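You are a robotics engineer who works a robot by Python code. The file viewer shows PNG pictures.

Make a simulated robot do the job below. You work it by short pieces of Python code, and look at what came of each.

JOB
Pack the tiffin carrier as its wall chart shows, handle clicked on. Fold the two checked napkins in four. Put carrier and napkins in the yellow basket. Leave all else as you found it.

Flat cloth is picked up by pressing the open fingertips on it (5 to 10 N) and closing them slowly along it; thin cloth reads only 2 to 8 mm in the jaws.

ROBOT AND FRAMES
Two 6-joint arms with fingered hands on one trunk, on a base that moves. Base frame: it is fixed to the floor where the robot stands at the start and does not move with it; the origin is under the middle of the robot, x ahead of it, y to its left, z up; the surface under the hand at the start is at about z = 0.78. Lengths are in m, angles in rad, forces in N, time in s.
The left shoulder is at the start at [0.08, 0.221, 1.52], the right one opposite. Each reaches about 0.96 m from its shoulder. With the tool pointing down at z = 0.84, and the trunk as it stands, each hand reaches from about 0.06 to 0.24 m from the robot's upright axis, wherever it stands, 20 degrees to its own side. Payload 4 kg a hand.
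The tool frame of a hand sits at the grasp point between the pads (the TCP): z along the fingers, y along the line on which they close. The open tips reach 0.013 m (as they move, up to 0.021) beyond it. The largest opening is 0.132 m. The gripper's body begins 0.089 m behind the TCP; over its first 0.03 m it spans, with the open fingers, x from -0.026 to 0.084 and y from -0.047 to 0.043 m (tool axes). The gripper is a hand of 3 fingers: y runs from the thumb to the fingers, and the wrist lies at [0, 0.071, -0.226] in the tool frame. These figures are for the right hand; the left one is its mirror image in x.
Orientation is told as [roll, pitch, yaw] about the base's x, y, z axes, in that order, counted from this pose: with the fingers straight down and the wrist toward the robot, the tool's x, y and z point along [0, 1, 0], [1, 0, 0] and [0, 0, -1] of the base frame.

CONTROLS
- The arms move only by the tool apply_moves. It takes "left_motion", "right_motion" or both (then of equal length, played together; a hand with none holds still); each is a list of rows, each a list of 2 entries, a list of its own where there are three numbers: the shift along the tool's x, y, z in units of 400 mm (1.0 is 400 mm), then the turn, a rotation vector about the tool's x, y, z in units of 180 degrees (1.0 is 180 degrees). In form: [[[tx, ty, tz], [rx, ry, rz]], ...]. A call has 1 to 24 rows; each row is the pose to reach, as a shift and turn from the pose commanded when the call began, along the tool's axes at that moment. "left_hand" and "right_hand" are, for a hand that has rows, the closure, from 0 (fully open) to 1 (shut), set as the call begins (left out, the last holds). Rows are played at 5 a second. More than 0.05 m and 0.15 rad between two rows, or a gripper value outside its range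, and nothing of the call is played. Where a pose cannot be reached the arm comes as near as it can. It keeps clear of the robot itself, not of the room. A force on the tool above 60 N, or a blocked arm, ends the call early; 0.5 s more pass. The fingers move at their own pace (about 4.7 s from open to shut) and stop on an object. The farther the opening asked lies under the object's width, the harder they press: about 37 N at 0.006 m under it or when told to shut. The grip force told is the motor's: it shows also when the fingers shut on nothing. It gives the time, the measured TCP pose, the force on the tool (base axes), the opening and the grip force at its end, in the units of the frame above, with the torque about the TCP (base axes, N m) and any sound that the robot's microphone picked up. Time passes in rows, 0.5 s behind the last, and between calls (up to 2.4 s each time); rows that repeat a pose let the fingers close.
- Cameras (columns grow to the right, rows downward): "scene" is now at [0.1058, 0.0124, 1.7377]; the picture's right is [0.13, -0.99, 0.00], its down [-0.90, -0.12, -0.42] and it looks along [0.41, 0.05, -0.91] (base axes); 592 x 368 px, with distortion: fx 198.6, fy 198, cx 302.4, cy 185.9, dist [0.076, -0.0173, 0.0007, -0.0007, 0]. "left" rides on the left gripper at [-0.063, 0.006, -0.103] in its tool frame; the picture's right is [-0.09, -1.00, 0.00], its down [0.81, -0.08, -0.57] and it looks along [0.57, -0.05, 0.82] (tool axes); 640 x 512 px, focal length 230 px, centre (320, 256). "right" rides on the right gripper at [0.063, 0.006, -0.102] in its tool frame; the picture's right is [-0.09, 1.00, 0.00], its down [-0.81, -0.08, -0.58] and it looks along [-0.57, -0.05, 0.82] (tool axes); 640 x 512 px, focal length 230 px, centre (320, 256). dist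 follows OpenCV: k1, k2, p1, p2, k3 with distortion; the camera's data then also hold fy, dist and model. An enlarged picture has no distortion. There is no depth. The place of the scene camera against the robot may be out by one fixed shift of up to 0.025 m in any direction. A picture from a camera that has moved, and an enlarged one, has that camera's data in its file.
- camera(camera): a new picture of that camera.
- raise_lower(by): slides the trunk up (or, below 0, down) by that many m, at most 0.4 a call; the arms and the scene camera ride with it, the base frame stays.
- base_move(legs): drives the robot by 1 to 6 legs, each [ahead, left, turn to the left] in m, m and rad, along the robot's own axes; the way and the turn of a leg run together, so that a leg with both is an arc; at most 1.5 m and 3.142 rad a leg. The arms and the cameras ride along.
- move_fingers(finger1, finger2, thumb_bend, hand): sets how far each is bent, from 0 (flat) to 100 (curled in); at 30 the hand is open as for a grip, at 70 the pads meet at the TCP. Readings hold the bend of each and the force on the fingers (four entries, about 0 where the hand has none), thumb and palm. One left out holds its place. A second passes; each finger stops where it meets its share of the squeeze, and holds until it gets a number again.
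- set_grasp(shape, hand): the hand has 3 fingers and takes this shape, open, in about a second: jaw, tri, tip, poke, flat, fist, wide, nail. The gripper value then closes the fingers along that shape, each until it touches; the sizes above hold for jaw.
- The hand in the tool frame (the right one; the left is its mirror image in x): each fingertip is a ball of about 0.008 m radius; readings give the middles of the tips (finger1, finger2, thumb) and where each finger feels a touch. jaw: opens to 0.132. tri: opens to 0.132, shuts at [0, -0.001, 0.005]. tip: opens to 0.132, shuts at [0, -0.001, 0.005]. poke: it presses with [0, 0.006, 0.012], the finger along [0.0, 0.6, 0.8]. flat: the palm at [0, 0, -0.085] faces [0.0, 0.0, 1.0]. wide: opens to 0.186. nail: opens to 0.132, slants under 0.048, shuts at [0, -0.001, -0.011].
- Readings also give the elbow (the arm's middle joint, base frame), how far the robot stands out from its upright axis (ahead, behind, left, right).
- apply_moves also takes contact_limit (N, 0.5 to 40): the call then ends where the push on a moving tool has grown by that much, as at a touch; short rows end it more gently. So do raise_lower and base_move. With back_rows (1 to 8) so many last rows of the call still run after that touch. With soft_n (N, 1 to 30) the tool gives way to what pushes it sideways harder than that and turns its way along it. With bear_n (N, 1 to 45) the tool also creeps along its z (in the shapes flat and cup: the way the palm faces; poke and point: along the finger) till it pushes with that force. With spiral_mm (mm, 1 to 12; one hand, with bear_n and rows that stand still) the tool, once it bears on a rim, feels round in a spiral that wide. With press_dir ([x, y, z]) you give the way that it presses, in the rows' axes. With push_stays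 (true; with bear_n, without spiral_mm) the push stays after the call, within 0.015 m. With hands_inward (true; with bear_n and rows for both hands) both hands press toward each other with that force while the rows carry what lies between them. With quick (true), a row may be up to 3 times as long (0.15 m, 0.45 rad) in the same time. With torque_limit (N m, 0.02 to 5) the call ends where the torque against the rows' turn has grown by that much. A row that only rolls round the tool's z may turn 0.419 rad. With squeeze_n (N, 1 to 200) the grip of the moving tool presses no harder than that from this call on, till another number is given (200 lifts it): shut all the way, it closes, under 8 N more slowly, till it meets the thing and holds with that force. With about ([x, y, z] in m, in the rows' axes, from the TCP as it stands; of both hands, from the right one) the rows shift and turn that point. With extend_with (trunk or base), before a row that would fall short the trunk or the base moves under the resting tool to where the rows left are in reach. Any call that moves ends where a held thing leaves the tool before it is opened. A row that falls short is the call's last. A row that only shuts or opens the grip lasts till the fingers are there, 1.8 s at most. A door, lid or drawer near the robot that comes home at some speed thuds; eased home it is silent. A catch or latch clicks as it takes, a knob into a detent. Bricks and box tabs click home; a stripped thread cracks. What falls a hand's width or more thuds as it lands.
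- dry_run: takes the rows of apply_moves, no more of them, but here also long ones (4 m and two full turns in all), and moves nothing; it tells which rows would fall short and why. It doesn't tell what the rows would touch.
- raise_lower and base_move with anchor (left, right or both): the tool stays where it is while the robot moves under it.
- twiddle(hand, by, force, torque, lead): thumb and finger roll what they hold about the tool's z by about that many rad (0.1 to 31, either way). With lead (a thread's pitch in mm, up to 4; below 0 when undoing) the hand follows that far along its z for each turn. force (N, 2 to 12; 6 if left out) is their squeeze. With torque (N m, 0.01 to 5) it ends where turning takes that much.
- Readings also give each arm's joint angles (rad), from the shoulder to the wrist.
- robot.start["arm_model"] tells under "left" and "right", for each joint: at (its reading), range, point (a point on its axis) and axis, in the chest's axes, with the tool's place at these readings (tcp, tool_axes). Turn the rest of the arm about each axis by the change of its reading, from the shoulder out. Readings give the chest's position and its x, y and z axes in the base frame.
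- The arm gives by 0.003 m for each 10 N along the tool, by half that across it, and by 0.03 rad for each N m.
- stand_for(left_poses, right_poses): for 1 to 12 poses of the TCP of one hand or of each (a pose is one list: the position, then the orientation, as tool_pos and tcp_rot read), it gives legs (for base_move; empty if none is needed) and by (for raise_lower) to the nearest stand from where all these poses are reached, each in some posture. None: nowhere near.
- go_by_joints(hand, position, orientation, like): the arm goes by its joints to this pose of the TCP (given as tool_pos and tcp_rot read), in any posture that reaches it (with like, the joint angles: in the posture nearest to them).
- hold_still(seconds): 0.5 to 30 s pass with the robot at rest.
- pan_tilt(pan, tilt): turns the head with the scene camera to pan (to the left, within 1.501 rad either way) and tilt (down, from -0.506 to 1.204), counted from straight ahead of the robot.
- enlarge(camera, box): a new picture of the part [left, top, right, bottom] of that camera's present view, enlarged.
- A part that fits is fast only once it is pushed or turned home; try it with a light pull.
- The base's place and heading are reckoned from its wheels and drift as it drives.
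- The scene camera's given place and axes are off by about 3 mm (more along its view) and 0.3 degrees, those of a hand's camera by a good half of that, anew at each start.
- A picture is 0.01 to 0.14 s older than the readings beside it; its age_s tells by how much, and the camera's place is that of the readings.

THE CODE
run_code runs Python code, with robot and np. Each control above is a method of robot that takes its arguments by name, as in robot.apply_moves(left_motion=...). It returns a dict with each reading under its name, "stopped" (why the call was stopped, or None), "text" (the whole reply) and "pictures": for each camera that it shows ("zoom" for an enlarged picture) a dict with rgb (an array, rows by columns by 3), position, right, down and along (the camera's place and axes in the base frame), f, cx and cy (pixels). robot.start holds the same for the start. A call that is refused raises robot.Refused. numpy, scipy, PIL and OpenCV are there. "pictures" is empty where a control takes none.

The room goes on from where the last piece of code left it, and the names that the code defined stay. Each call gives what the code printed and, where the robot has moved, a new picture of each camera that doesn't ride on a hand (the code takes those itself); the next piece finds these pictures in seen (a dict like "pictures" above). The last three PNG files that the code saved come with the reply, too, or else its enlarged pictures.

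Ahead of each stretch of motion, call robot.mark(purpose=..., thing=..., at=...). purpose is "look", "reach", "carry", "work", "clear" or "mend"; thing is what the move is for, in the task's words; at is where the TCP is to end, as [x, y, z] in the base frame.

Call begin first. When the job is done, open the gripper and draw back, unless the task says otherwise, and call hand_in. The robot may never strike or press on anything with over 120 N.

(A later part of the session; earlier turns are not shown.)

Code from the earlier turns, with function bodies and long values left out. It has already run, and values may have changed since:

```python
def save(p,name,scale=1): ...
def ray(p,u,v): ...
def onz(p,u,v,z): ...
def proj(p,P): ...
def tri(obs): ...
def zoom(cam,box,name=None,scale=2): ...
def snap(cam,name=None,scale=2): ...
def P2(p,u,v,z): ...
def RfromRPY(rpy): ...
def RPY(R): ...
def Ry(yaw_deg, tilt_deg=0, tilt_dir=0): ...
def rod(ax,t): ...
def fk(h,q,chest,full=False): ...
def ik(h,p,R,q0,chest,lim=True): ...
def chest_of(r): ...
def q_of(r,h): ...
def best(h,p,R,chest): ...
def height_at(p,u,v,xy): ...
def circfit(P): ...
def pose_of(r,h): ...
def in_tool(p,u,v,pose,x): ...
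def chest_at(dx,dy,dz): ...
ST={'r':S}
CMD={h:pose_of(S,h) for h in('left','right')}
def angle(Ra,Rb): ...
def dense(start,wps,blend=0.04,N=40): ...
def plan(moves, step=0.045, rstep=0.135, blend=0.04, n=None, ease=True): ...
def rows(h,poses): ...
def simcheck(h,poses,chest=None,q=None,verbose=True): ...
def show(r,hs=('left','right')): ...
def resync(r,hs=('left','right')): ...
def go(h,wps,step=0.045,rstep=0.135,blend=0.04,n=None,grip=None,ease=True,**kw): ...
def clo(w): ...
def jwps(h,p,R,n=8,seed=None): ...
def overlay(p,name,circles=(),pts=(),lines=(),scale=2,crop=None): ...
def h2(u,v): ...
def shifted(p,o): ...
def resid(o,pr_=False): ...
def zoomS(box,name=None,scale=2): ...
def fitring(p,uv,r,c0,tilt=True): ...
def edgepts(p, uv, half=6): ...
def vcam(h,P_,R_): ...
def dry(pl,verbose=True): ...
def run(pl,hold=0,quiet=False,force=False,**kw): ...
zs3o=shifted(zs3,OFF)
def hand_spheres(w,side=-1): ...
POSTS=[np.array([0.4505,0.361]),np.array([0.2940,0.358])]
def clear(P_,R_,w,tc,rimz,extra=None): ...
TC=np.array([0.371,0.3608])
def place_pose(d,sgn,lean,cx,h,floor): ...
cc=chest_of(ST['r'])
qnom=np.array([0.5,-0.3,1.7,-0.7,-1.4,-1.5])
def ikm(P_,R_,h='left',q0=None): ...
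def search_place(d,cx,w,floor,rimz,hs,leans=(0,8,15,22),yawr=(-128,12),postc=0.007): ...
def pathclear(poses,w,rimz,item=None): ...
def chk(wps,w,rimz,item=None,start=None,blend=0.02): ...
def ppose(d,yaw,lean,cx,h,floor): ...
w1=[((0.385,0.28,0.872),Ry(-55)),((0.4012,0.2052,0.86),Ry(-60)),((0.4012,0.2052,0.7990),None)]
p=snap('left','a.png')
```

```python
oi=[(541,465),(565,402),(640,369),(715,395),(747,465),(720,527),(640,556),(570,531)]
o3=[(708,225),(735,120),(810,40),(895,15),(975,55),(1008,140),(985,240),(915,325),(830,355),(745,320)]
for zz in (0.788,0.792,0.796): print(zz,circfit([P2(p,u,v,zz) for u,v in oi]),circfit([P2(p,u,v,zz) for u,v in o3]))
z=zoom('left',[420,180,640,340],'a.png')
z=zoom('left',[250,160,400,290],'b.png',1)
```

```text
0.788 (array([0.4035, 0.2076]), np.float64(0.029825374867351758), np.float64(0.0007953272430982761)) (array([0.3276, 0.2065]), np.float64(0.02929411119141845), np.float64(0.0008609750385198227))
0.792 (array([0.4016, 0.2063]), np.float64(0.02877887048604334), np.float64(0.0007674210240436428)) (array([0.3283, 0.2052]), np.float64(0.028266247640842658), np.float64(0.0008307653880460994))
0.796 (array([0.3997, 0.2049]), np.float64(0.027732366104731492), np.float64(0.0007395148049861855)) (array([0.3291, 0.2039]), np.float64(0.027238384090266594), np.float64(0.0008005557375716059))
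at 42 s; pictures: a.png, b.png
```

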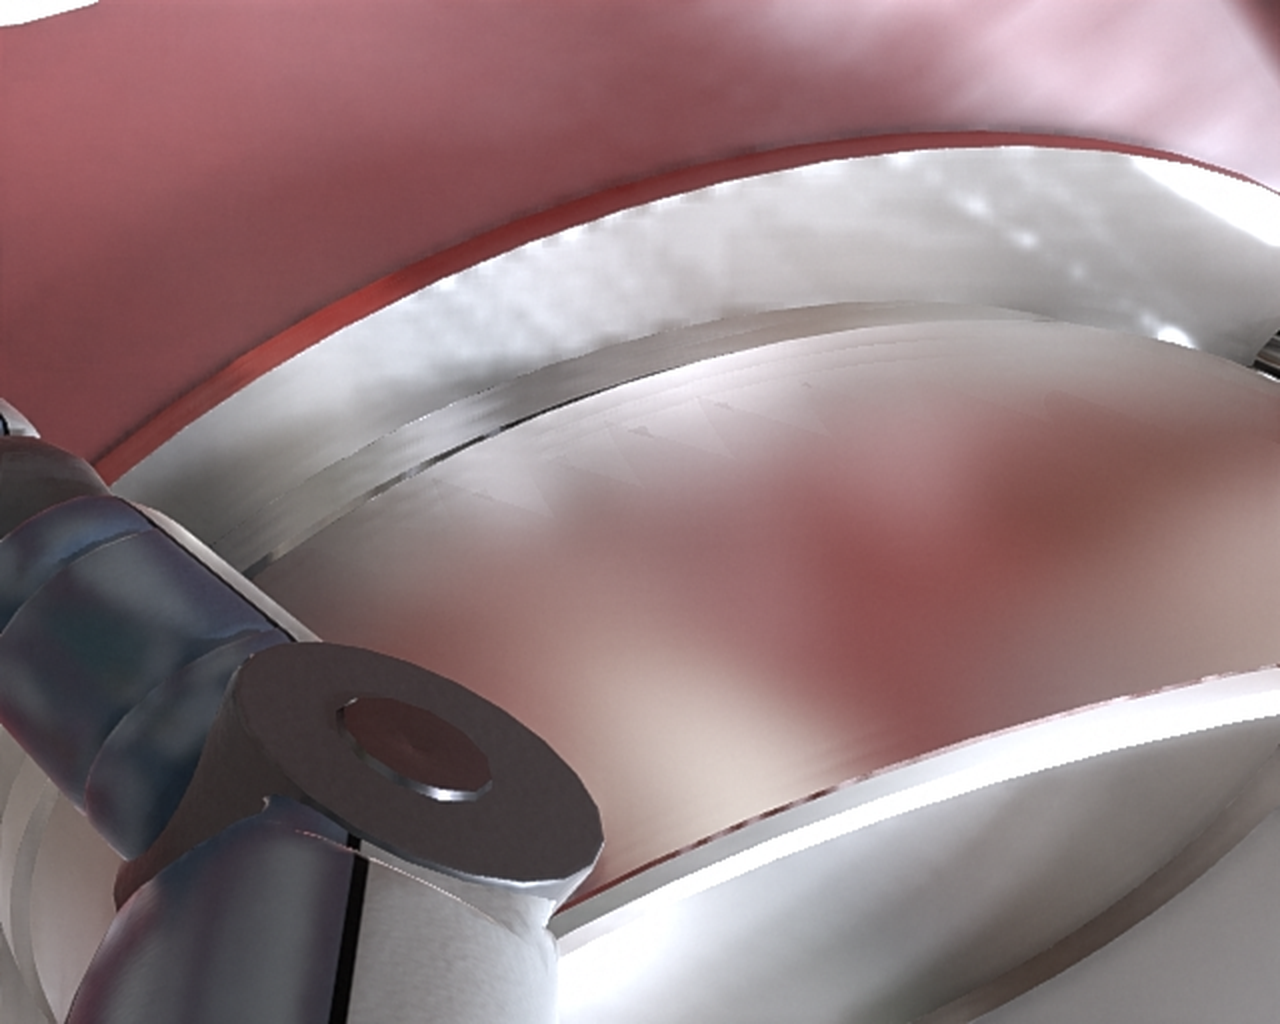

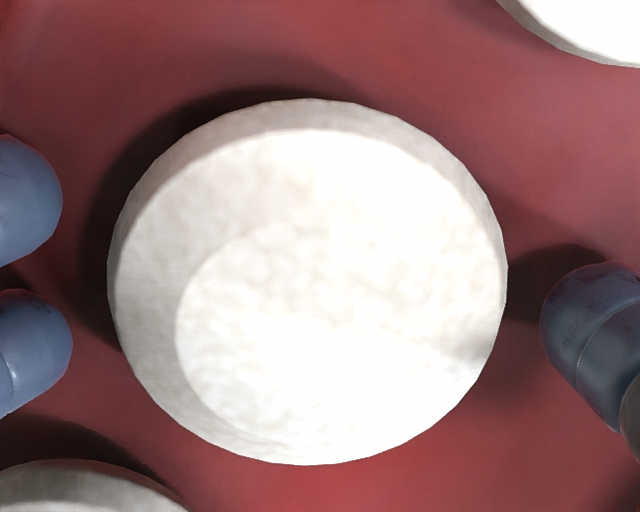

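```python
r=go('left',[((0.4012,0.2055,0.7985),Ry(-60))],n=4,grip=1.0,squeeze_n=4)
print(r['left_fingertips'],r.get('left_touch'))
def carry_in(P_,R_,src,rimz,zc,via_y=0.27,back=0.012):
    # lift, swing in between the posts from the right side, lower
    top=np.r_[TC+(P_[:2]-TC)*0.75,zc]
    return [(np.r_[src[:2],src[2]+0.02],None),(np.array([0.5*(src[0]+top[0]),via_y-0.03,zc]),R_),(np.array([top[0],via_y+0.02,zc]),None),(top,None),(P_,None)]
for nm,(d,yaw,lean,h) in {'a':(210,-50,15,0.022),'b':(333,-118,12,0.028),'c':(90,-10,15,0.022)}.items():
    P_,R_=ppose(d,yaw,lean,0.0335,h,0.795)
    w=carry_in(P_,R_,CMD['left'][0],0.835,0.868)
    print(nm,P_,chk(w,0.056,0.835,(0.028,0.008)),dry(plan({'left':w},blend=0.02)))
```

```text
left pos [0.4015 0.2049 0.7987] rot [ -0.2  -0.3 -60. ] F [0.3, 0.5, 0.9] T [-0.08, 0.04, 0.03] open 0.0497 grip 3.3 ff [1.8, 1.6, 0.0, 0.0, 3.5, 0.0] err [ 0.0003 -0.0006  0.0002] 0.006
t 43.3 stopped None ["left joints allow a turn about the tool's z of: [1.745, -1.047]"] chest z 1.5196
[[-0.0123, 0.0328, 0.0053], [0.012, 0.032, 0.0048], [0.0002, -0.0326, 0.0036]] [[-0.0094, 0.0266, 0.0035], [0.0088, 0.0257, 0.0036], [-0.0001, -0.0262, 0.0039]]
a [0.3431 0.3447 0.8218] [0.0018 0.0124 0.0049] True
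["left hand would fall short: row 10, 11, 12, 13 (row 10: the arm would meet the robot's body; short by 0.033 m and 0.0 rad; the last pose is in reach with the trunk moved by 0.05 m; with extend_with the robot looks for a place from which the rows are in reach)"]
b [0.3999 0.3461 0.8279] [ 0.0003 -0.0106  0.005 ] False
['left hand would fall short: row 5, 6, 7, 8, 9, 10 (row 5: joint 5 at its end (1 is at the shoulder); short by 0.005 m and 0.07 rad; another posture of the arm reaches the last pose; with extend_with the robot looks for a place from which the rows are in reach)']
c [0.371  0.393  0.8218] [0.0018 0.0079 0.005 ] False
at 43 s; pictures: scene
```

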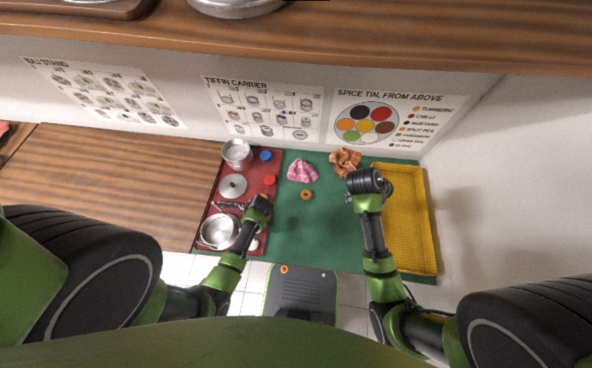

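```python
def lastok(P_,R_,h='left'):
    pl=plan({h:[(P_,R_)]},step=0.1,rstep=0.3,ease=False)
    t=robot.dry_run(**{h+'_motion':rows(h,pl[h])})['text']
    return 'every row is in reach' in t
def cands(d,cx,w,floor,rimz,h,leans=(0,8,15,22),yawr=(-128,12),postc=0.007,zc=0.868):
    u=np.array([np.cos(np.radians(d)),np.sin(np.radians(d))]);c_=[]
    for lean in leans:
        for y0 in (d-90,d+90,d-270,d-450):
            for dy in(-20,-10,0,10,20):
                yaw=y0+dy
                if not yawr[0]<=yaw<=yawr[1]: continue
                R_=Ry(yaw,lean,d);P_=np.r_[TC+cx*u,floor+h]-R_@[0,0,0.005]
                dt,_=clear(P_,R_,w,TC,rimz)
                if dt<-0.0003: continue
                dp=min(clear(P_+[0,0,dz],R_,w,TC,rimz)[1] for dz in(0,0.02,0.04))
                if dp<postc: continue
                mg=min(ikm(P_,R_)[0],ikm(np.r_[P_[:2],zc],R_)[0])
                if mg<0.04: continue
                c_.append((float(round(dp,4)),float(round(dt,4)),float(round(mg,2)),h,lean,yaw))
    return sorted(c_)[::-1]
for d in (300,315,330,345,0,30,45,60,75,90,135,150,165,195,210,225,240):
    found=None
    for h in (0.022,0.028,0.034,0.04):
        for cnd in cands(d,0.033,0.057,0.795,0.835,h)[:4]:
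            P_,R_=ppose(d,cnd[5],cnd[4],0.033,h,0.795)
            if lastok(np.r_[P_[:2],0.868],R_): found=cnd;break
        if found:break
    print(d,found)
```

```text
300 None
315 None
330 None
345 None
0 (0.0086, 0.0048, 0.69, 0.04, 0, -100)
30 (0.0075, 0.0, 0.71, 0.022, 8, -70)
45 (0.0111, 0.0018, 0.61, 0.022, 15, -55)
60 (0.008, 0.0034, 0.46, 0.022, 22, -40)
75 (0.0102, 0.0008, 0.34, 0.022, 22, -35)
90 (0.0134, 0.0, 0.06, 0.022, 8, -10)
135 None
150 None
165 (0.0081, 0.0022, 0.57, 0.04, 22, -115)
195 (0.0084, 0.0018, 0.34, 0.022, 15, -65)
210 (0.0142, 0.0, 0.26, 0.022, 8, -50)
225 (0.0139, 0.0006, 0.13, 0.028, 15, -45)
240 (0.0148, 0.0022, 0.14, 0.04, 22, -50)
at 43 s; pictures: scene
```

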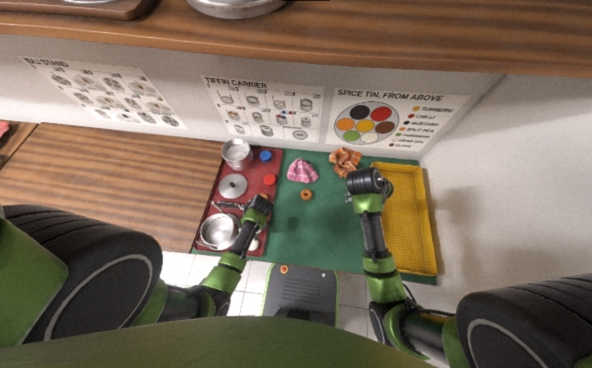

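```python
robot.mark(purpose='carry',thing='first idli',at=[0.343,0.345,0.822])
r=robot.raise_lower(by=0.06);resync(r);show(r)
CMD['left']=(CMD['left'][0],pose_of(r,'left')[1])
for d in (315,330,345,90,100,210):
    found=None
    for h in (0.022,0.028,0.034,0.04):
        for cnd in cands(d,0.033,0.057,0.795,0.835,h)[:4]:
            P_,R_=ppose(d,cnd[5],cnd[4],0.033,h,0.795)
            if lastok(np.r_[P_[:2],0.868],R_): found=cnd;break
        if found:break
    print(d,found)
```

```text
left pos [0.4016 0.2048 0.8578] rot [ -0.1  -0.3 -60. ] F [-0.4, 0.0, -0.3] T [0.01, -0.05, -0.03] open 0.0497 grip 3.8 ff [1.7, 1.5, 0.0, 0.1, 3.4, 0.1] err [0. 0. 0.] 0.000
right pos [ 0.5265 -0.2425  1.08  ] rot [-10.    1.8  99.7] F [0.7, -0.1, -0.2] T [0.0, 0.13, 0.0] open 0.1318 grip 0.0 ff [0.0, 0.1, 0.1, 0.1, 0.0, 0.1] err [0. 0. 0.] 0.000
t 44.6 stopped None [] chest z 1.5801
315 None
330 None
345 (0.0082, 0.0016, 0.79, 0.04, 0, -105)
90 (0.0134, 0.0, 0.21, 0.022, 8, -10)
100 (0.015, 0.0, 0.14, 0.022, 8, 0)
210 (0.0142, 0.0, 0.39, 0.022, 8, -50)
at 45 s; pictures: scene
```

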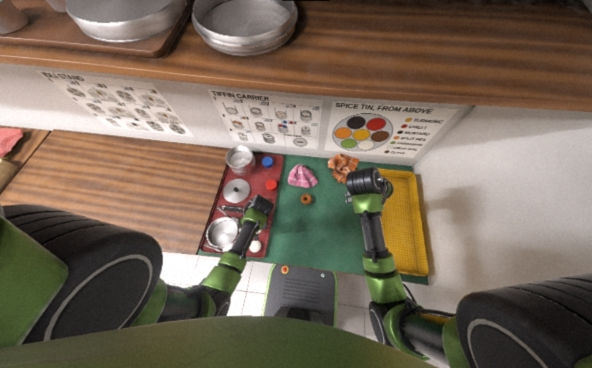

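```python
for d in (335,345):
  for lean in (0,6,12):
    for yaw in (-100,-107,-115):
      for h in (0.026,0.032):
        P_,R_=ppose(d,yaw,lean,0.033,h,0.795)
        dt,_=clear(P_,R_,0.057,TC,0.835);dp=min(clear(P_+[0,0,dz],R_,0.057,TC,0.835)[1] for dz in(0,0.02,0.04))
        if dt<-0.0015 or dp<0.005: continue
        w=[((0.39,0.30,0.868),Ry(-75)),((0.39,0.35,0.866),R_),(P_,None)]
        pl=plan({'left':w},blend=0.02)
        print(d,lean,yaw,h,round(dt,4),round(dp,4),dry(pl,False),chk(w,0.05,0.835,(0.028,0.008)))
```

```text
335 0 -115 0.032 -0.0014 0.0058 True [0.0004 0.0054 0.0065]
335 6 -115 0.032 -0.0001 0.0089 True [ 0.0017 -0.0051  0.0058]
345 0 -107 0.032 -0.0007 0.0075 True [0.0011 0.0047 0.0065]
345 6 -107 0.026 -0.0011 0.0054 True [ 0.0005 -0.0072  0.0058]
345 6 -107 0.032 0.0006 0.0054 True [ 0.0023 -0.0071  0.0058]
345 6 -115 0.026 0.0007 0.0118 False [ 0.0028 -0.0053  0.0059]
345 6 -115 0.032 0.0027 0.0118 False [ 0.005  -0.0053  0.0059]
345 12 -115 0.026 0.002 0.0053 False [ 0.0041 -0.015   0.0055]
345 12 -115 0.032 0.0037 0.0053 False [ 0.006  -0.015   0.0055]
at 45 s; pictures: scene
```

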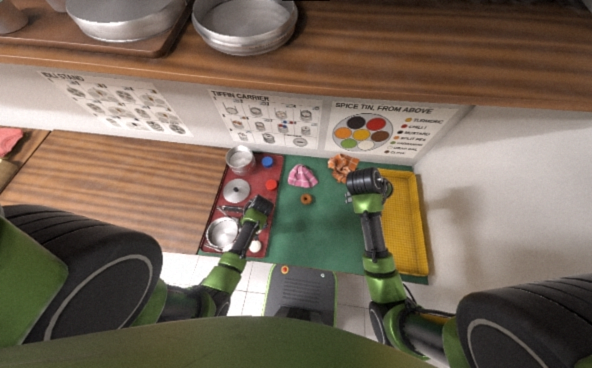

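```python
P_,R_=ppose(342,-110,2,0.0335,0.032,0.795)
w=[((0.402,0.26,0.888),Ry(-80)),((0.397,0.345,0.888),R_),(P_,None)]
print(P_,chk(w,0.05,0.835,(0.028,0.008)),clear(P_,R_,0.057,TC,0.835))
robot.mark(purpose='carry',thing='first idli',at=P_.tolist())
r=go('left',w,step=0.03,blend=0.02)
print(r.get('left_touch'))
p=snap('left','a.png',1)
```

```text
[0.4027 0.3505 0.832 ] [0.0011 0.0099 0.0057] (np.float64(-0.0005925689384633989), np.float64(0.00993954800944216))
left pos [0.403  0.3507 0.834 ] rot [   2.     0.3 -110.1] F [-0.9, 1.3, 2.5] T [-0.21, -0.07, -0.04] open 0.0497 grip 4.0 ff [1.8, 3.2, 0.0, 0.0, 3.6, 0.0] err [0.0003 0.0002 0.002 ] 0.004
t 47.0 stopped None ["left joints allow a turn about the tool's z of: [0.349, -5.585]"] chest z 1.58
[[-0.0087, 0.0272, 0.0042], [0.0158, 0.0496, -0.0066], [-0.0005, -0.0262, 0.0042]]
at 47 s; pictures: scene, a.png
```

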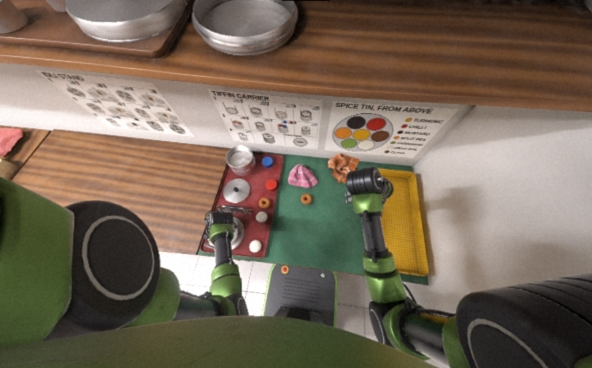

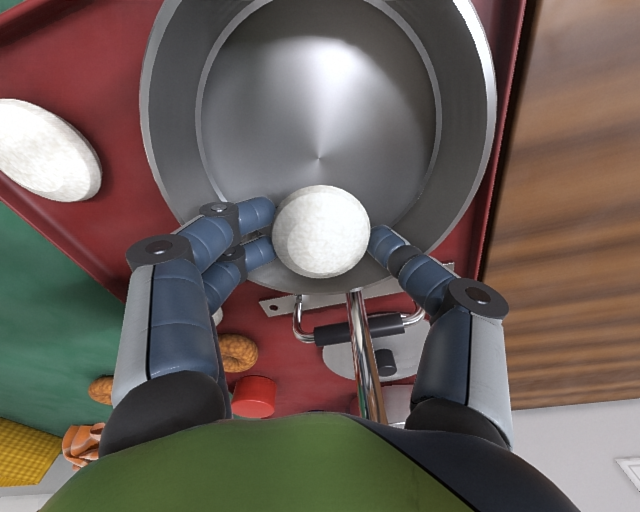

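```python
print(ST['r']['left_bend'])
robot.mark(purpose='clear',thing='first idli',at=[0.398,0.35,0.888])
r=robot.move_fingers(hand='left',thumb_bend=49);ST['r']=r;show(r,['left']);print(r['left_fingertips'],r.get('left_touch'))
r=go('left',[((0.400,0.353,0.85),None),((0.397,0.345,0.888),None)],step=0.025)
p=snap('left','a.png')
```

```text
[55.0, 56.0, 55.0]
left pos [0.403  0.3506 0.8333] rot [   2.1    0.2 -110.1] F [-1.2, 0.6, 1.8] T [-0.15, -0.08, -0.01] open 0.0629 grip 0.7 ff [0.0, 0.9, 0.0, 0.0, 0.9, 0.0] err [0.0003 0.0001 0.0013] 0.004
t 48.3 stopped None [] chest z 1.5799
[[-0.0123, 0.0328, 0.0053], [0.0128, 0.0311, 0.0047], [-0.0003, -0.0442, 0.0042]] [None, [0.0179, 0.0499, -0.0057], [0.0048, -0.0536, -0.0062]]
left pos [0.3989 0.3492 0.8682] rot [   2.     0.3 -110.1] F [-0.4, 1.3, -0.2] T [-0.19, -0.06, -0.04] open 0.0624 grip 0.0 ff [0.0, 0.1, 0.0, 0.0, 0.0, 0.0] err [ 0.0019  0.0042 -0.0198] 0.004
t 49.2 stopped stopped in row 3 (left hand): the held thing left the tool; the commanded pose is now the measured one ["left joints allow a turn about the tool's z of: [0.349, -2.269]", 'stopped in row 3 (left hand): the held thing left the tool; the commanded pose is now the measured one'] chest z 1.5799
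at 49 s; pictures: scene, a.png
```

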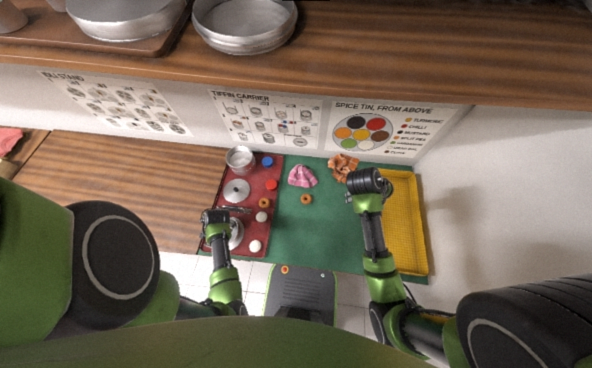

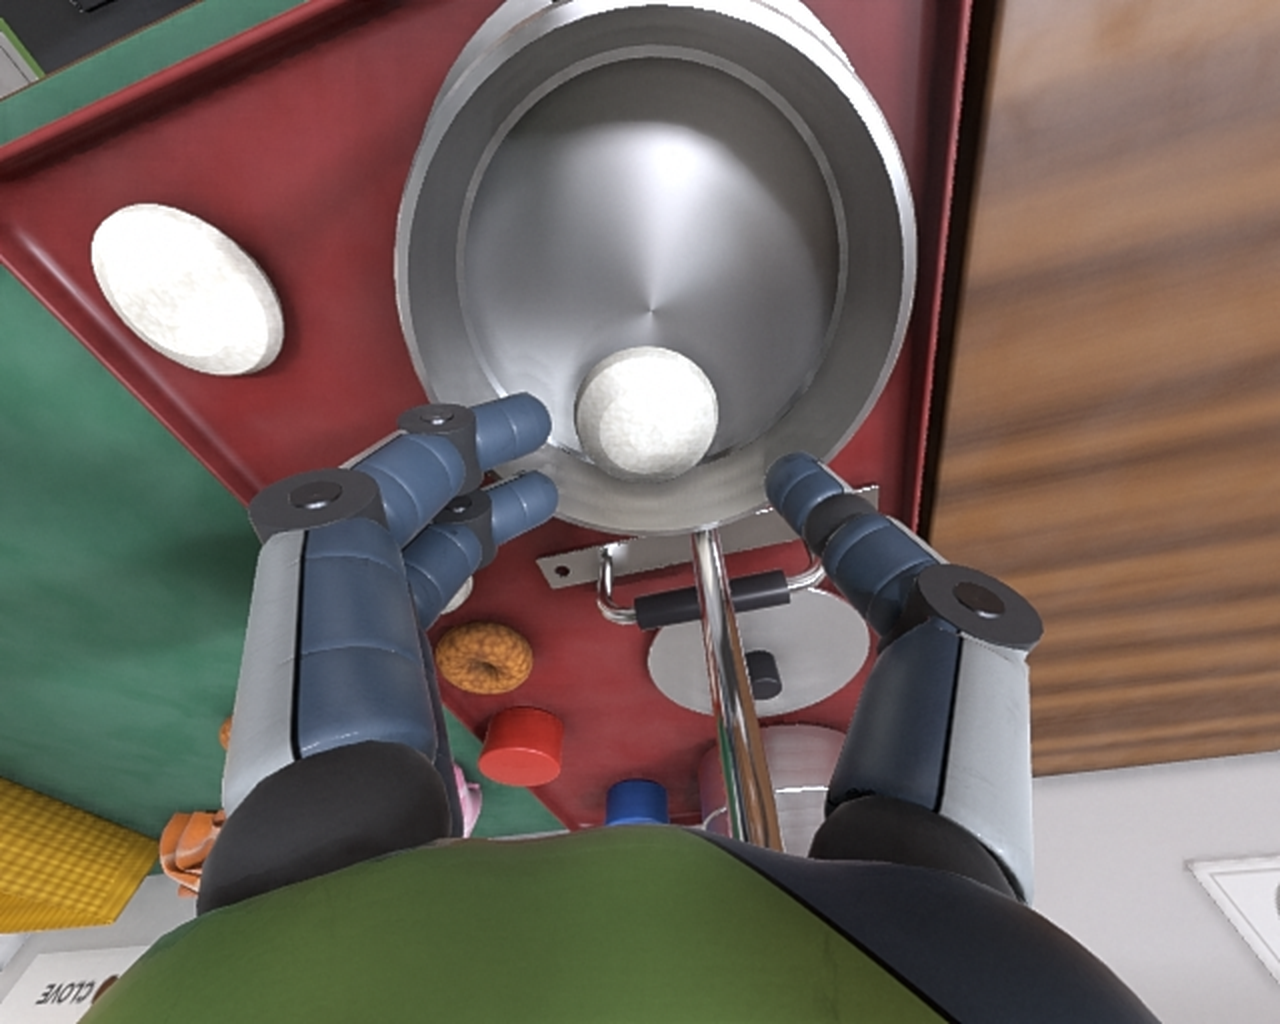

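```python
rr=[(395,270),(410,175),(470,75),(560,10),(790,10),(870,100),(917,250),(890,370),(830,455),(740,515),(640,535),(560,516),(425,385)]
print(fitring(p,edgepts(p,rr,4),0.0705,[0.373,0.36,0.835],False),P2(p,651,311,0.795))
c_,r_,_=circfit([P2(p,u,v,0.803) for u,v in [(576,412),(595,365),(648,346),(700,366),(719,412),(700,460),(648,481),(597,462)]]);print(c_,r_,c_-TC)
w=[((0.400,0.335,0.888),None),((0.41,0.26,0.888),Ry(-85)),((0.473,0.2063,0.855),Ry(-60)),((0.473,0.2063,0.7987),None)]
print(chk(w,0.067,0.835))
robot.mark(purpose='reach',thing='second idli',at=[0.473,0.2063,0.799])
r=go('left',w,step=0.035,blend=0.02,grip=clo(0.067))
p=snap('left','a.png',1)
```

```text
(array([0.3751, 0.3594, 0.8344, 0.    , 0.    ]), np.float64(0.0017707540912155345)) [0.375  0.3591 0.795 ]
[0.4116 0.3484] 0.02835437080401888 [ 0.0406 -0.0124]
[0.0214 0.0115]
left pos [0.4739 0.2061 0.7989] rot [  0.2   0.1 -60.2] F [0.5, 0.5, 2.0] T [-0.1, 0.06, 0.04] open 0.0668 grip 0.0 ff [0.5, 0.5, 0.0, 0.1, 0.0, 0.0] err [ 0.0009 -0.0002  0.0002] 0.005
t 51.6 stopped None ["left joints allow a turn about the tool's z of: [1.745, -4.014]"] chest z 1.5799
at 52 s; pictures: scene, a.png
```

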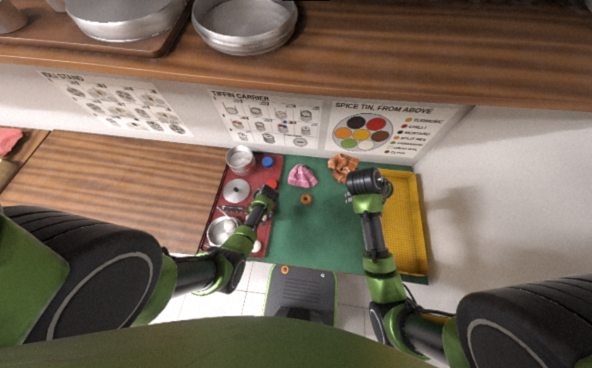

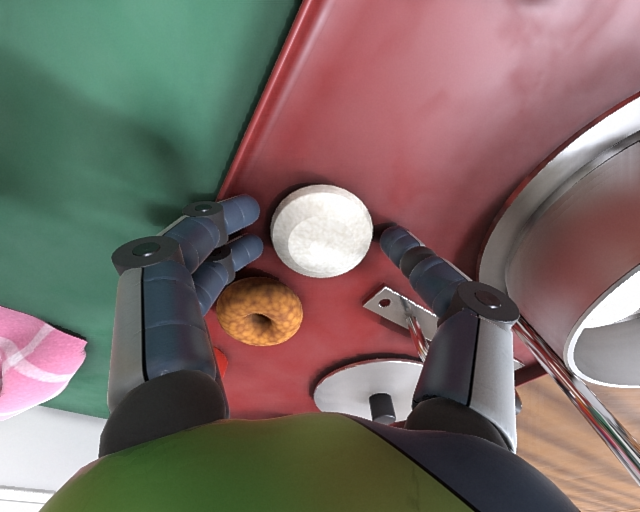

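```python
r=go('left',[((0.4735,0.2065,0.7987),Ry(-60))],n=4,grip=1.0,squeeze_n=4)
print(r['left_fingertips'],r.get('left_touch'))
zS=zoomS([195,205,260,260],'a.png')
```

```text
left pos [0.4734 0.2063 0.7986] rot [  0.2   0.1 -60.2] F [0.2, 0.6, 1.1] T [-0.11, 0.07, 0.03] open 0.0481 grip 3.9 ff [1.7, 2.2, 0.0, 0.0, 3.7, 0.0] err [-0.0001 -0.0002 -0.0001] 0.005
t 53.4 stopped None ["left joints allow a turn about the tool's z of: [1.745, -4.014]"] chest z 1.5799
[[-0.0117, 0.0341, 0.0052], [0.0119, 0.0314, 0.0051], [-0.0002, -0.0321, 0.0047]] [[-0.0088, 0.0279, 0.0045], [0.0087, 0.0279, 0.0053], [0.0002, -0.0243, 0.003]]
at 53 s; pictures: scene, a.png
```

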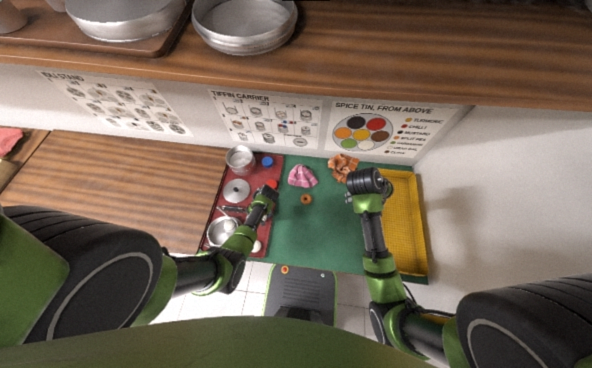

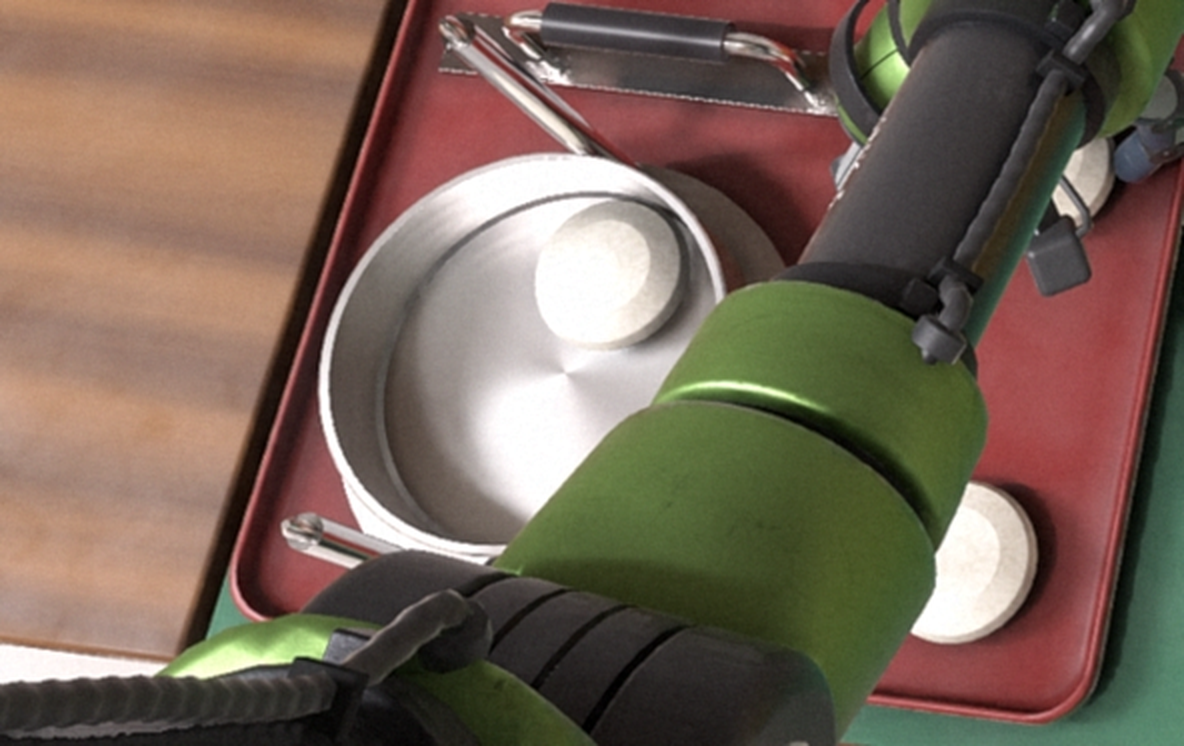

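```python
print('floor c',P2(zS,567,373,0.795),'rim',circfit([P2(zS,u,v,0.835) for u,v in [(320,385),(345,280),(420,197),(500,161),(560,153),(650,176),(705,230),(724,290),(335,460),(400,535),(490,558)]]))
print('tops',P2(zS,446,25,0.965),P2(zS,287,526,0.965),'before',P2(zs3o,172,490,0.965),'idli3',P2(zS,964,563,0.794),P2(zs3o,743,525,0.794))
print('idli',P2(zS,610,275,0.804))
```

```text
floor c [0.3745 0.359  0.795 ] rim (array([0.3747, 0.3603]), np.float64(0.07074018851609065), np.float64(0.0008053240680593599))
tops [0.4495 0.3607 0.965 ] [0.2934 0.3594 0.965 ] before [0.2934 0.3594 0.965 ] idli3 [0.3282 0.2011 0.794 ] [0.3283 0.2037 0.794 ]
idli [0.4098 0.3501 0.804 ]
at 53 s; pictures: none, as the robot has not moved
```

```python
TC=np.array([0.3740,0.3598]);POSTS=[np.array([0.4500,0.361]),np.array([0.2936,0.359])]
def hand_spheres(w,side=-1):
    t=w/2+0.0075;j2=0.0275+0.325*w;j1=0.045+0.12*w;Ssp=[]
    for x,sg in((0.012,1),(-0.012,1),(0,-1)):
        ch_=[(t,0.005,0.008),(j2,-0.013,0.0105),(0.68*j2+0.32*j1,-0.028,0.012),(j1,-0.05,0.012),(0.025,-0.09,0.014)]
        for a,b in zip(ch_[:-1],ch_[1:]):
            for s in np.linspace(0,1,5)[:-1]:
                v=np.array(a)*(1-s)+np.array(b)*s;Ssp.append((x,sg*v[0],v[1],v[2]))
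    for y in(-0.02,0,0.018):
        for zz in(-0.105,-0.125): Ssp.append((0,y,zz,0.03))
    for x in(0.035,0.05): Ssp.append((side*x,0.006,-0.11,0.01))
    Ssp+= [(side*0.066,0.006,-0.11,0.021),(0,0.008,-0.15,0.042),(0,0.025,-0.172,0.042),(0,0.048,-0.2,0.045),(0,0.071,-0.226,0.062)]
    return np.array(Ssp)
for d,yaws in((222,(-52,-56,-60)),(102,(-4,0,4))):
  for lean in(12,18,24):
    for yaw in yaws:
        P_,R_=ppose(d,yaw,lean,0.033,0.025,0.795)
        print(d,lean,yaw,np.round(clear(P_,R_,0.057,TC,0.835),4),round(clear(P_+[0,0,0.04],R_,0.057,TC,0.835)[1],4),round(ikm(np.r_[P_[:2],0.868],R_)[0],2))
```

```text
222 12 -52 [-0.0041  0.0189] 0.0189 0.37
222 12 -56 [-0.0052  0.022 ] 0.022 0.41
222 12 -60 [-0.0059  0.0207] 0.025 0.45
222 18 -52 [-0.0025  0.0048] 0.0203 0.31
222 18 -56 [-0.0033  0.0063] 0.0229 0.35
222 18 -60 [-0.0039  0.0079] 0.0253 0.39
222 24 -52 [-0.0009 -0.0096] 0.0167 0.25
222 24 -56 [-0.0016 -0.0082] 0.0171 0.29
222 24 -60 [-0.0025 -0.0068] 0.0175 0.33
102 12 -4 [-0.002   0.0113] 0.0126 0.15
102 12 0 [-0.0011  0.0112] 0.0124 0.13
102 12 4 [-0.0008  0.0113] 0.0128 0.11
102 18 -4 [-0.0003  0.0102] 0.0112 0.14
102 18 0 [0.0003 0.0097] 0.0104 0.13
102 18 4 [0.0003 0.0093] 0.0104 0.12
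102 24 -4 [0.001  0.0106] 0.0106 0.13
102 24 0 [0.0016 0.0093] 0.0093 0.12
102 24 4 [0.0013 0.0086] 0.0086 0.11
at 53 s; pictures: none, as the robot has not moved
```

```python
for yaw in (-46,-42,-38):
    P_,R_=ppose(227,yaw,18,0.0315,0.027,0.795);print(yaw,np.round(clear(P_,R_,0.057,TC,0.835),4))
P_,R_=ppose(227,-41,18,0.0315,0.027,0.795)
w=[((0.468,0.21,0.83),None),((0.385,0.25,0.872),Ry(-45,8,227)),((0.358,0.30,0.87),Ry(-41,12,227)),((P_[0]+0.006,P_[1]+0.004,0.866),R_),(P_,None)]
cl=chk(w,0.05,0.835,(0.028,0.008));print(P_,cl)
assert cl[0]>-0.001 and cl[1]>0.005 and cl[2]>0.002
robot.mark(purpose='carry',thing='second idli',at=P_.tolist())
r=go('left',w,step=0.03,blend=0.02)
print(r.get('left_touch'))
p=snap('left','a.png',1)
```

```text
-46 [-0.0006  0.0041]
-42 [0.0002 0.0028]
-38 [0.0013 0.0016]
[0.3536 0.3379 0.8268] [0.0023 0.0025 0.007 ]
Traceback (most recent call last):
  File "code51", line 7, in <module>
    assert cl[0]>-0.001 and cl[1]>0.005 and cl[2]>0.002
           ^^^^^^^^^^^^^^^^^^^^^^^^^^^^^^^^^^^^^^^^^^^^
AssertionError
at 53 s; pictures: none, as the robot has not moved
```

```python
P_,R_=ppose(227,-38,15,0.0315,0.028,0.795);print(np.round(clear(P_,R_,0.057,TC,0.835),4))
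w=[((0.468,0.21,0.83),None),((0.385,0.25,0.872),Ry(-45,8,227)),((0.358,0.30,0.87),Ry(-40,12,227)),((P_[0]+0.006,P_[1]+0.004,0.866),R_),(P_,None)]
cl=chk(w,0.05,0.835,(0.028,0.008));print(P_,cl)
assert cl[0]>-0.001 and cl[1]>0.005 and cl[2]>0.002
robot.mark(purpose='carry',thing='second idli',at=P_.tolist())
r=go('left',w,step=0.03,blend=0.02)
print(r.get('left_touch'))
p=snap('left','a.png',1)
```

```text
[0.001 0.009]
[0.3534 0.3377 0.8278] [0.0028 0.009  0.0069]
left pos [0.3535 0.3381 0.8278] rot [-15.1   1.2 -38.2] F [0.2, 0.5, 0.8] T [0.03, 0.01, 0.01] open 0.0481 grip 4.1 ff [2.4, 1.7, 0.0, 0.0, 3.7, 0.0] err [ 0.0001  0.0004 -0.    ] 0.003
t 56.0 stopped None ["left joints allow a turn about the tool's z of: [1.571, -0.698]"] chest z 1.5799
[[-0.0094, 0.0274, 0.0025], [0.0088, 0.0265, 0.003], [-0.0003, -0.0244, 0.0034]]
at 56 s; pictures: scene, a.png
```

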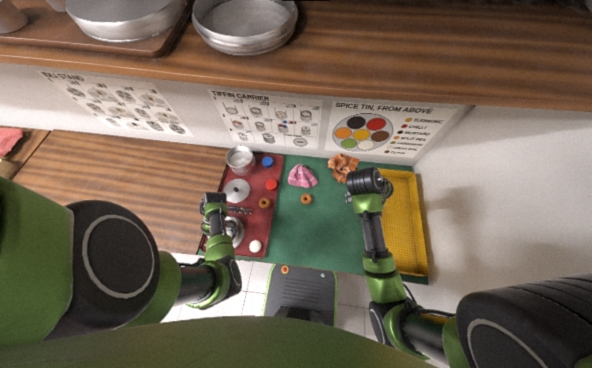

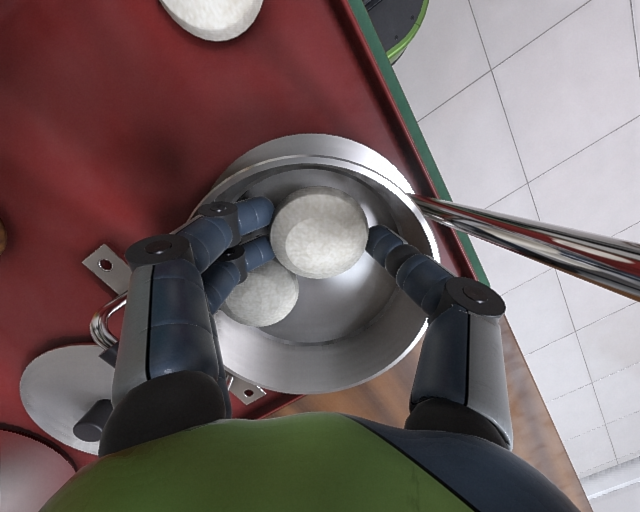

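```python
robot.mark(purpose='clear',thing='second idli',at=[0.36,0.342,0.868])
r=go('left',[(P_,None)],n=2,grip=clo(0.057))
print(r.get('left_touch'))
r=go('left',[((P_[0]+0.006,P_[1]+0.004,0.868),None)],step=0.025)
p=snap('left','a.png')
```

```text
left pos [0.3537 0.3383 0.8276] rot [-15.1   1.2 -38.2] F [-0.3, 1.2, 1.1] T [0.03, 0.01, 0.02] open 0.0562 grip 0.1 ff [1.4, 0.0, 0.0, 0.0, 0.0, 0.1] err [ 0.0003  0.0006 -0.0002] 0.003
t 57.6 stopped None ["left joints allow a turn about the tool's z of: [1.571, -0.698]"] chest z 1.5799
[[-0.0154, 0.0572, -0.0101], None, None]
left pos [0.3596 0.3417 0.8678] rot [-15.    1.2 -38.2] F [0.1, 0.2, -0.1] T [0.02, 0.01, 0.0] open 0.0569 grip 0.0 ff [0.0, 0.0, 0.0, 0.0, 0.0, 0.0] err [ 0.0002 -0.     -0.0002] 0.002
t 58.8 stopped None ["left joints allow a turn about the tool's z of: [1.571, -0.349]"] chest z 1.5799
at 59 s; pictures: scene, a.png
```

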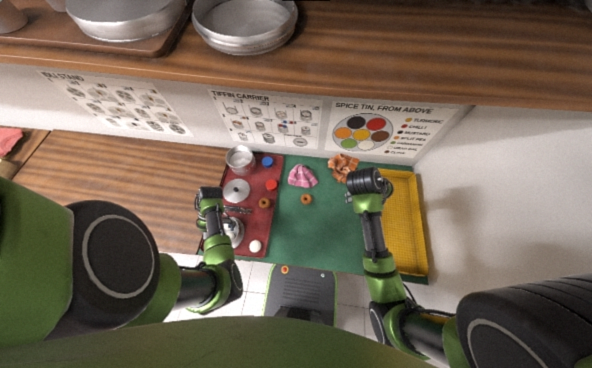

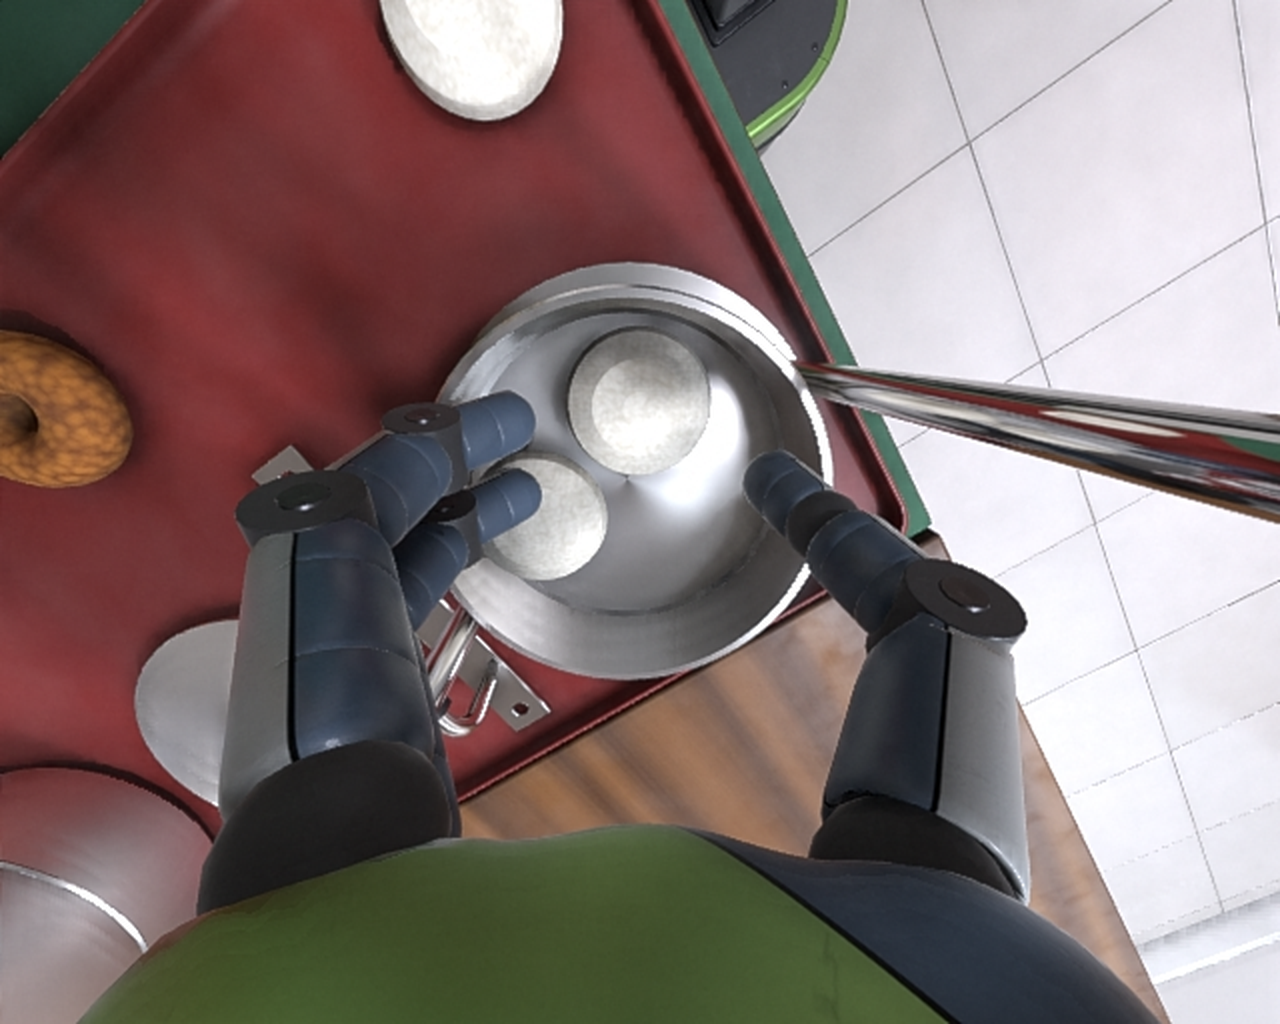

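```python
tc=P2(p,627,482,0.795)[:2];print('tin',tc)
i2=circfit([P2(p,u,v,0.803) for u,v in [(567,400),(588,348),(640,326),(690,348),(711,400),(690,453),(640,475),(588,453)]]);i1=circfit([P2(p,u,v,0.803) for u,v in [(550,452),(592,475),(607,520),(588,563),(545,580),(505,566)]])
print(i1[0]-tc,i2[0]-tc,i1[1],i2[1])
w=[((0.365,0.30,0.87),Ry(-40,8,227)),((0.345,0.235,0.866),Ry(-42)),((0.3286,0.2048,0.835),Ry(-45)),((0.3286,0.2048,0.7989),None)]
print(chk(w,0.067,0.835))
robot.mark(purpose='reach',thing='third idli',at=[0.3286,0.2048,0.799])
r=go('left',w,step=0.03,blend=0.02,grip=clo(0.067))
p=snap('left','a.png',1)
```

```text
tin [0.3722 0.3576]
[ 0.0371 -0.009 ] [-0.0222 -0.0251] 0.028124427198181166 0.027772409295104796
[0.0185 0.0152]
left pos [0.3283 0.205  0.7989] rot [  0.    0.3 -44.9] F [0.4, 0.2, 1.4] T [-0.05, 0.04, 0.02] open 0.066 grip 0.1 ff [0.0, 0.0, 0.0, 0.0, 0.0, 0.0] err [-0.0003  0.0002  0.    ] 0.005
t 60.8 stopped None ["left joints allow a turn about the tool's z of: [1.92, -2.618]"] chest z 1.5799
at 61 s; pictures: scene, a.png
```

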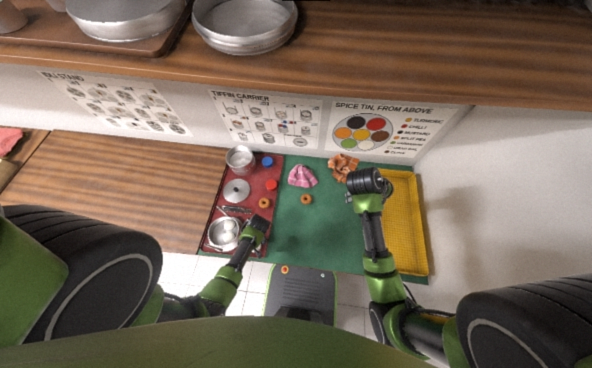

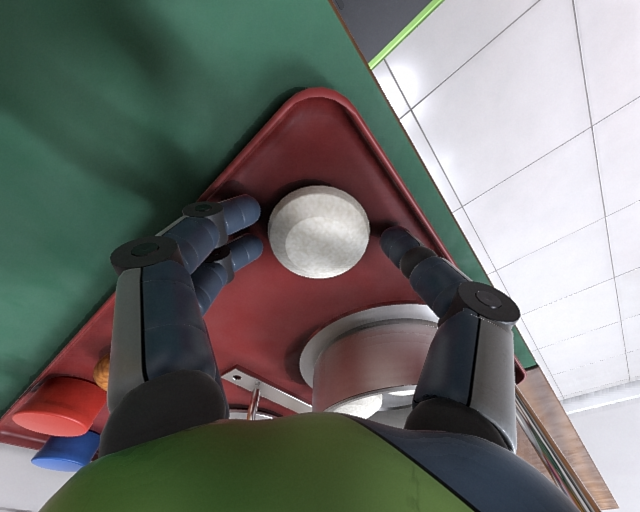

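```python
r=go('left',[((0.3290,0.2042,0.7987),Ry(-45))],n=4,grip=1.0,squeeze_n=4)
print(r['left_fingertips'],r.get('left_touch'))
TC=np.array([0.3730,0.3587])
P_,R_=ppose(101,0,18,0.032,0.025,0.795);print(np.round(clear(P_,R_,0.057,TC,0.835),4))
w=[((0.331,0.207,0.83),None),((0.36,0.25,0.872),Ry(-38)),((0.37,0.33,0.872),Ry(-28,10,90)),((P_[0],P_[1]-0.008,0.868),R_),(P_,None)]
cl=chk(w,0.05,0.835,(0.028,0.008));print(P_,cl)
assert cl[0]>-0.001 and cl[1]>0.005 and cl[2]>0.002 and r['left_grasp_force']>2.5
robot.mark(purpose='carry',thing='third idli',at=P_.tolist())
r=go('left',w,step=0.03,blend=0.02)
print(r.get('left_touch'))
p=snap('left','a.png',1)
```

```text
left pos [0.3295 0.2044 0.7987] rot [ -0.1   0.2 -44.9] F [-0.6, 0.9, 2.4] T [-0.1, -0.12, 0.01] open 0.0489 grip 3.9 ff [3.4, 1.4, 0.1, 0.1, 3.5, 0.0] err [0.0005 0.0002 0.    ] 0.005
t 62.9 stopped None ["left joints allow a turn about the tool's z of: [1.92, -2.618]"] chest z 1.5799
[[-0.012, 0.0324, 0.0047], [0.0114, 0.0331, 0.0047], [0.0004, -0.0333, 0.004]] [[-0.0102, 0.0293, 0.0078], [0.0091, 0.0271, 0.0039], [0.0009, -0.0259, 0.0027]]
[0.001  0.0108]
[0.3672 0.3886 0.8248] [0.0028 0.0082 0.0064]
left pos [0.3674 0.3889 0.8244] rot [17.7  3.5  0.4] F [-0.9, 0.6, 1.6] T [-0.12, -0.16, -0.01] open 0.0489 grip 3.8 ff [2.2, 1.3, 0.1, 0.0, 3.2, 0.0] err [ 0.0002  0.0003 -0.0004] 0.003
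t 65.8 stopped None ["left joints allow a turn about the tool's z of: [2.443, -3.316]"] chest z 1.5799
[[-0.0112, 0.0292, 0.003], [0.0077, 0.027, 0.0025], [0.0008, -0.0265, 0.0033]]
at 66 s; pictures: scene, a.png
```

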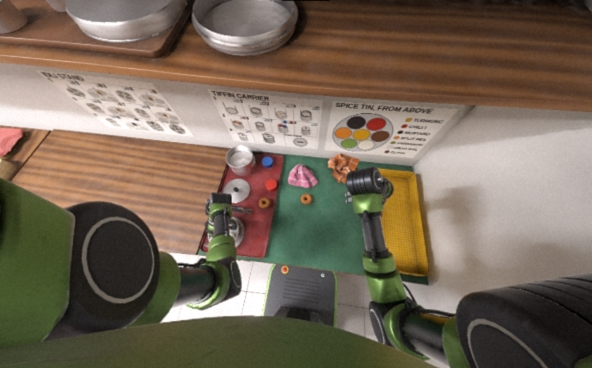

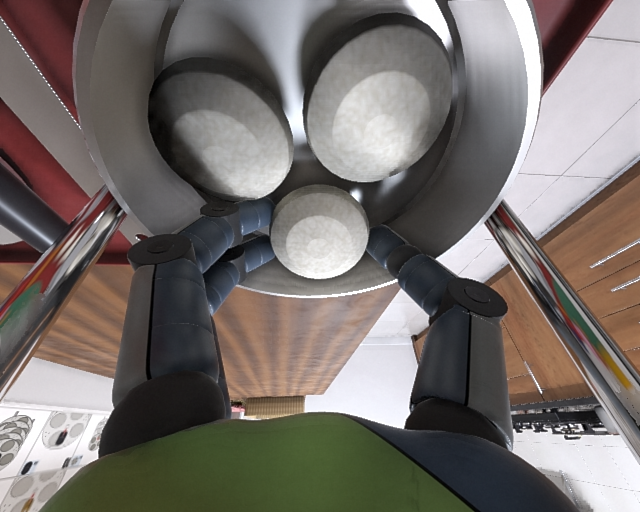

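```python
robot.mark(purpose='clear',thing='third idli',at=[0.37,0.375,0.872])
r=go('left',[(P_,None)],n=2,grip=clo(0.057))
print(r.get('left_touch'))
r=go('left',[((P_[0],P_[1]-0.008,0.86),None),((0.37,0.365,0.875),Ry(-10,14,95))],step=0.025)
p=snap('left','a.png')
```

```text
left pos [0.3674 0.3888 0.8246] rot [17.7  3.6  0.3] F [-1.2, -0.2, 1.5] T [-0.11, -0.14, -0.02] open 0.0554 grip 0.0 ff [0.4, 1.3, 0.1, 0.1, 1.1, 0.0] err [ 0.0002  0.0002 -0.0002] 0.006
t 67.0 stopped None ["left joints allow a turn about the tool's z of: [2.443, -3.316]"] chest z 1.5799
[[-0.0187, 0.0398, 0.0034], [0.0159, 0.0575, -0.0137], [0.0052, -0.0519, -0.0113]]
left pos [0.3703 0.3657 0.875 ] rot [13.4  3.7 -9.7] F [-1.1, 1.1, 0.5] T [-0.18, -0.17, -0.03] open 0.0572 grip 0.1 ff [0.0, 0.0, 0.0, 0.0, 0.1, 0.0] err [0.0003 0.0007 0.    ] 0.004
t 68.3 stopped None ["left joints allow a turn about the tool's z of: [1.571, -2.793]"] chest z 1.5799
at 68 s; pictures: scene, a.png
```

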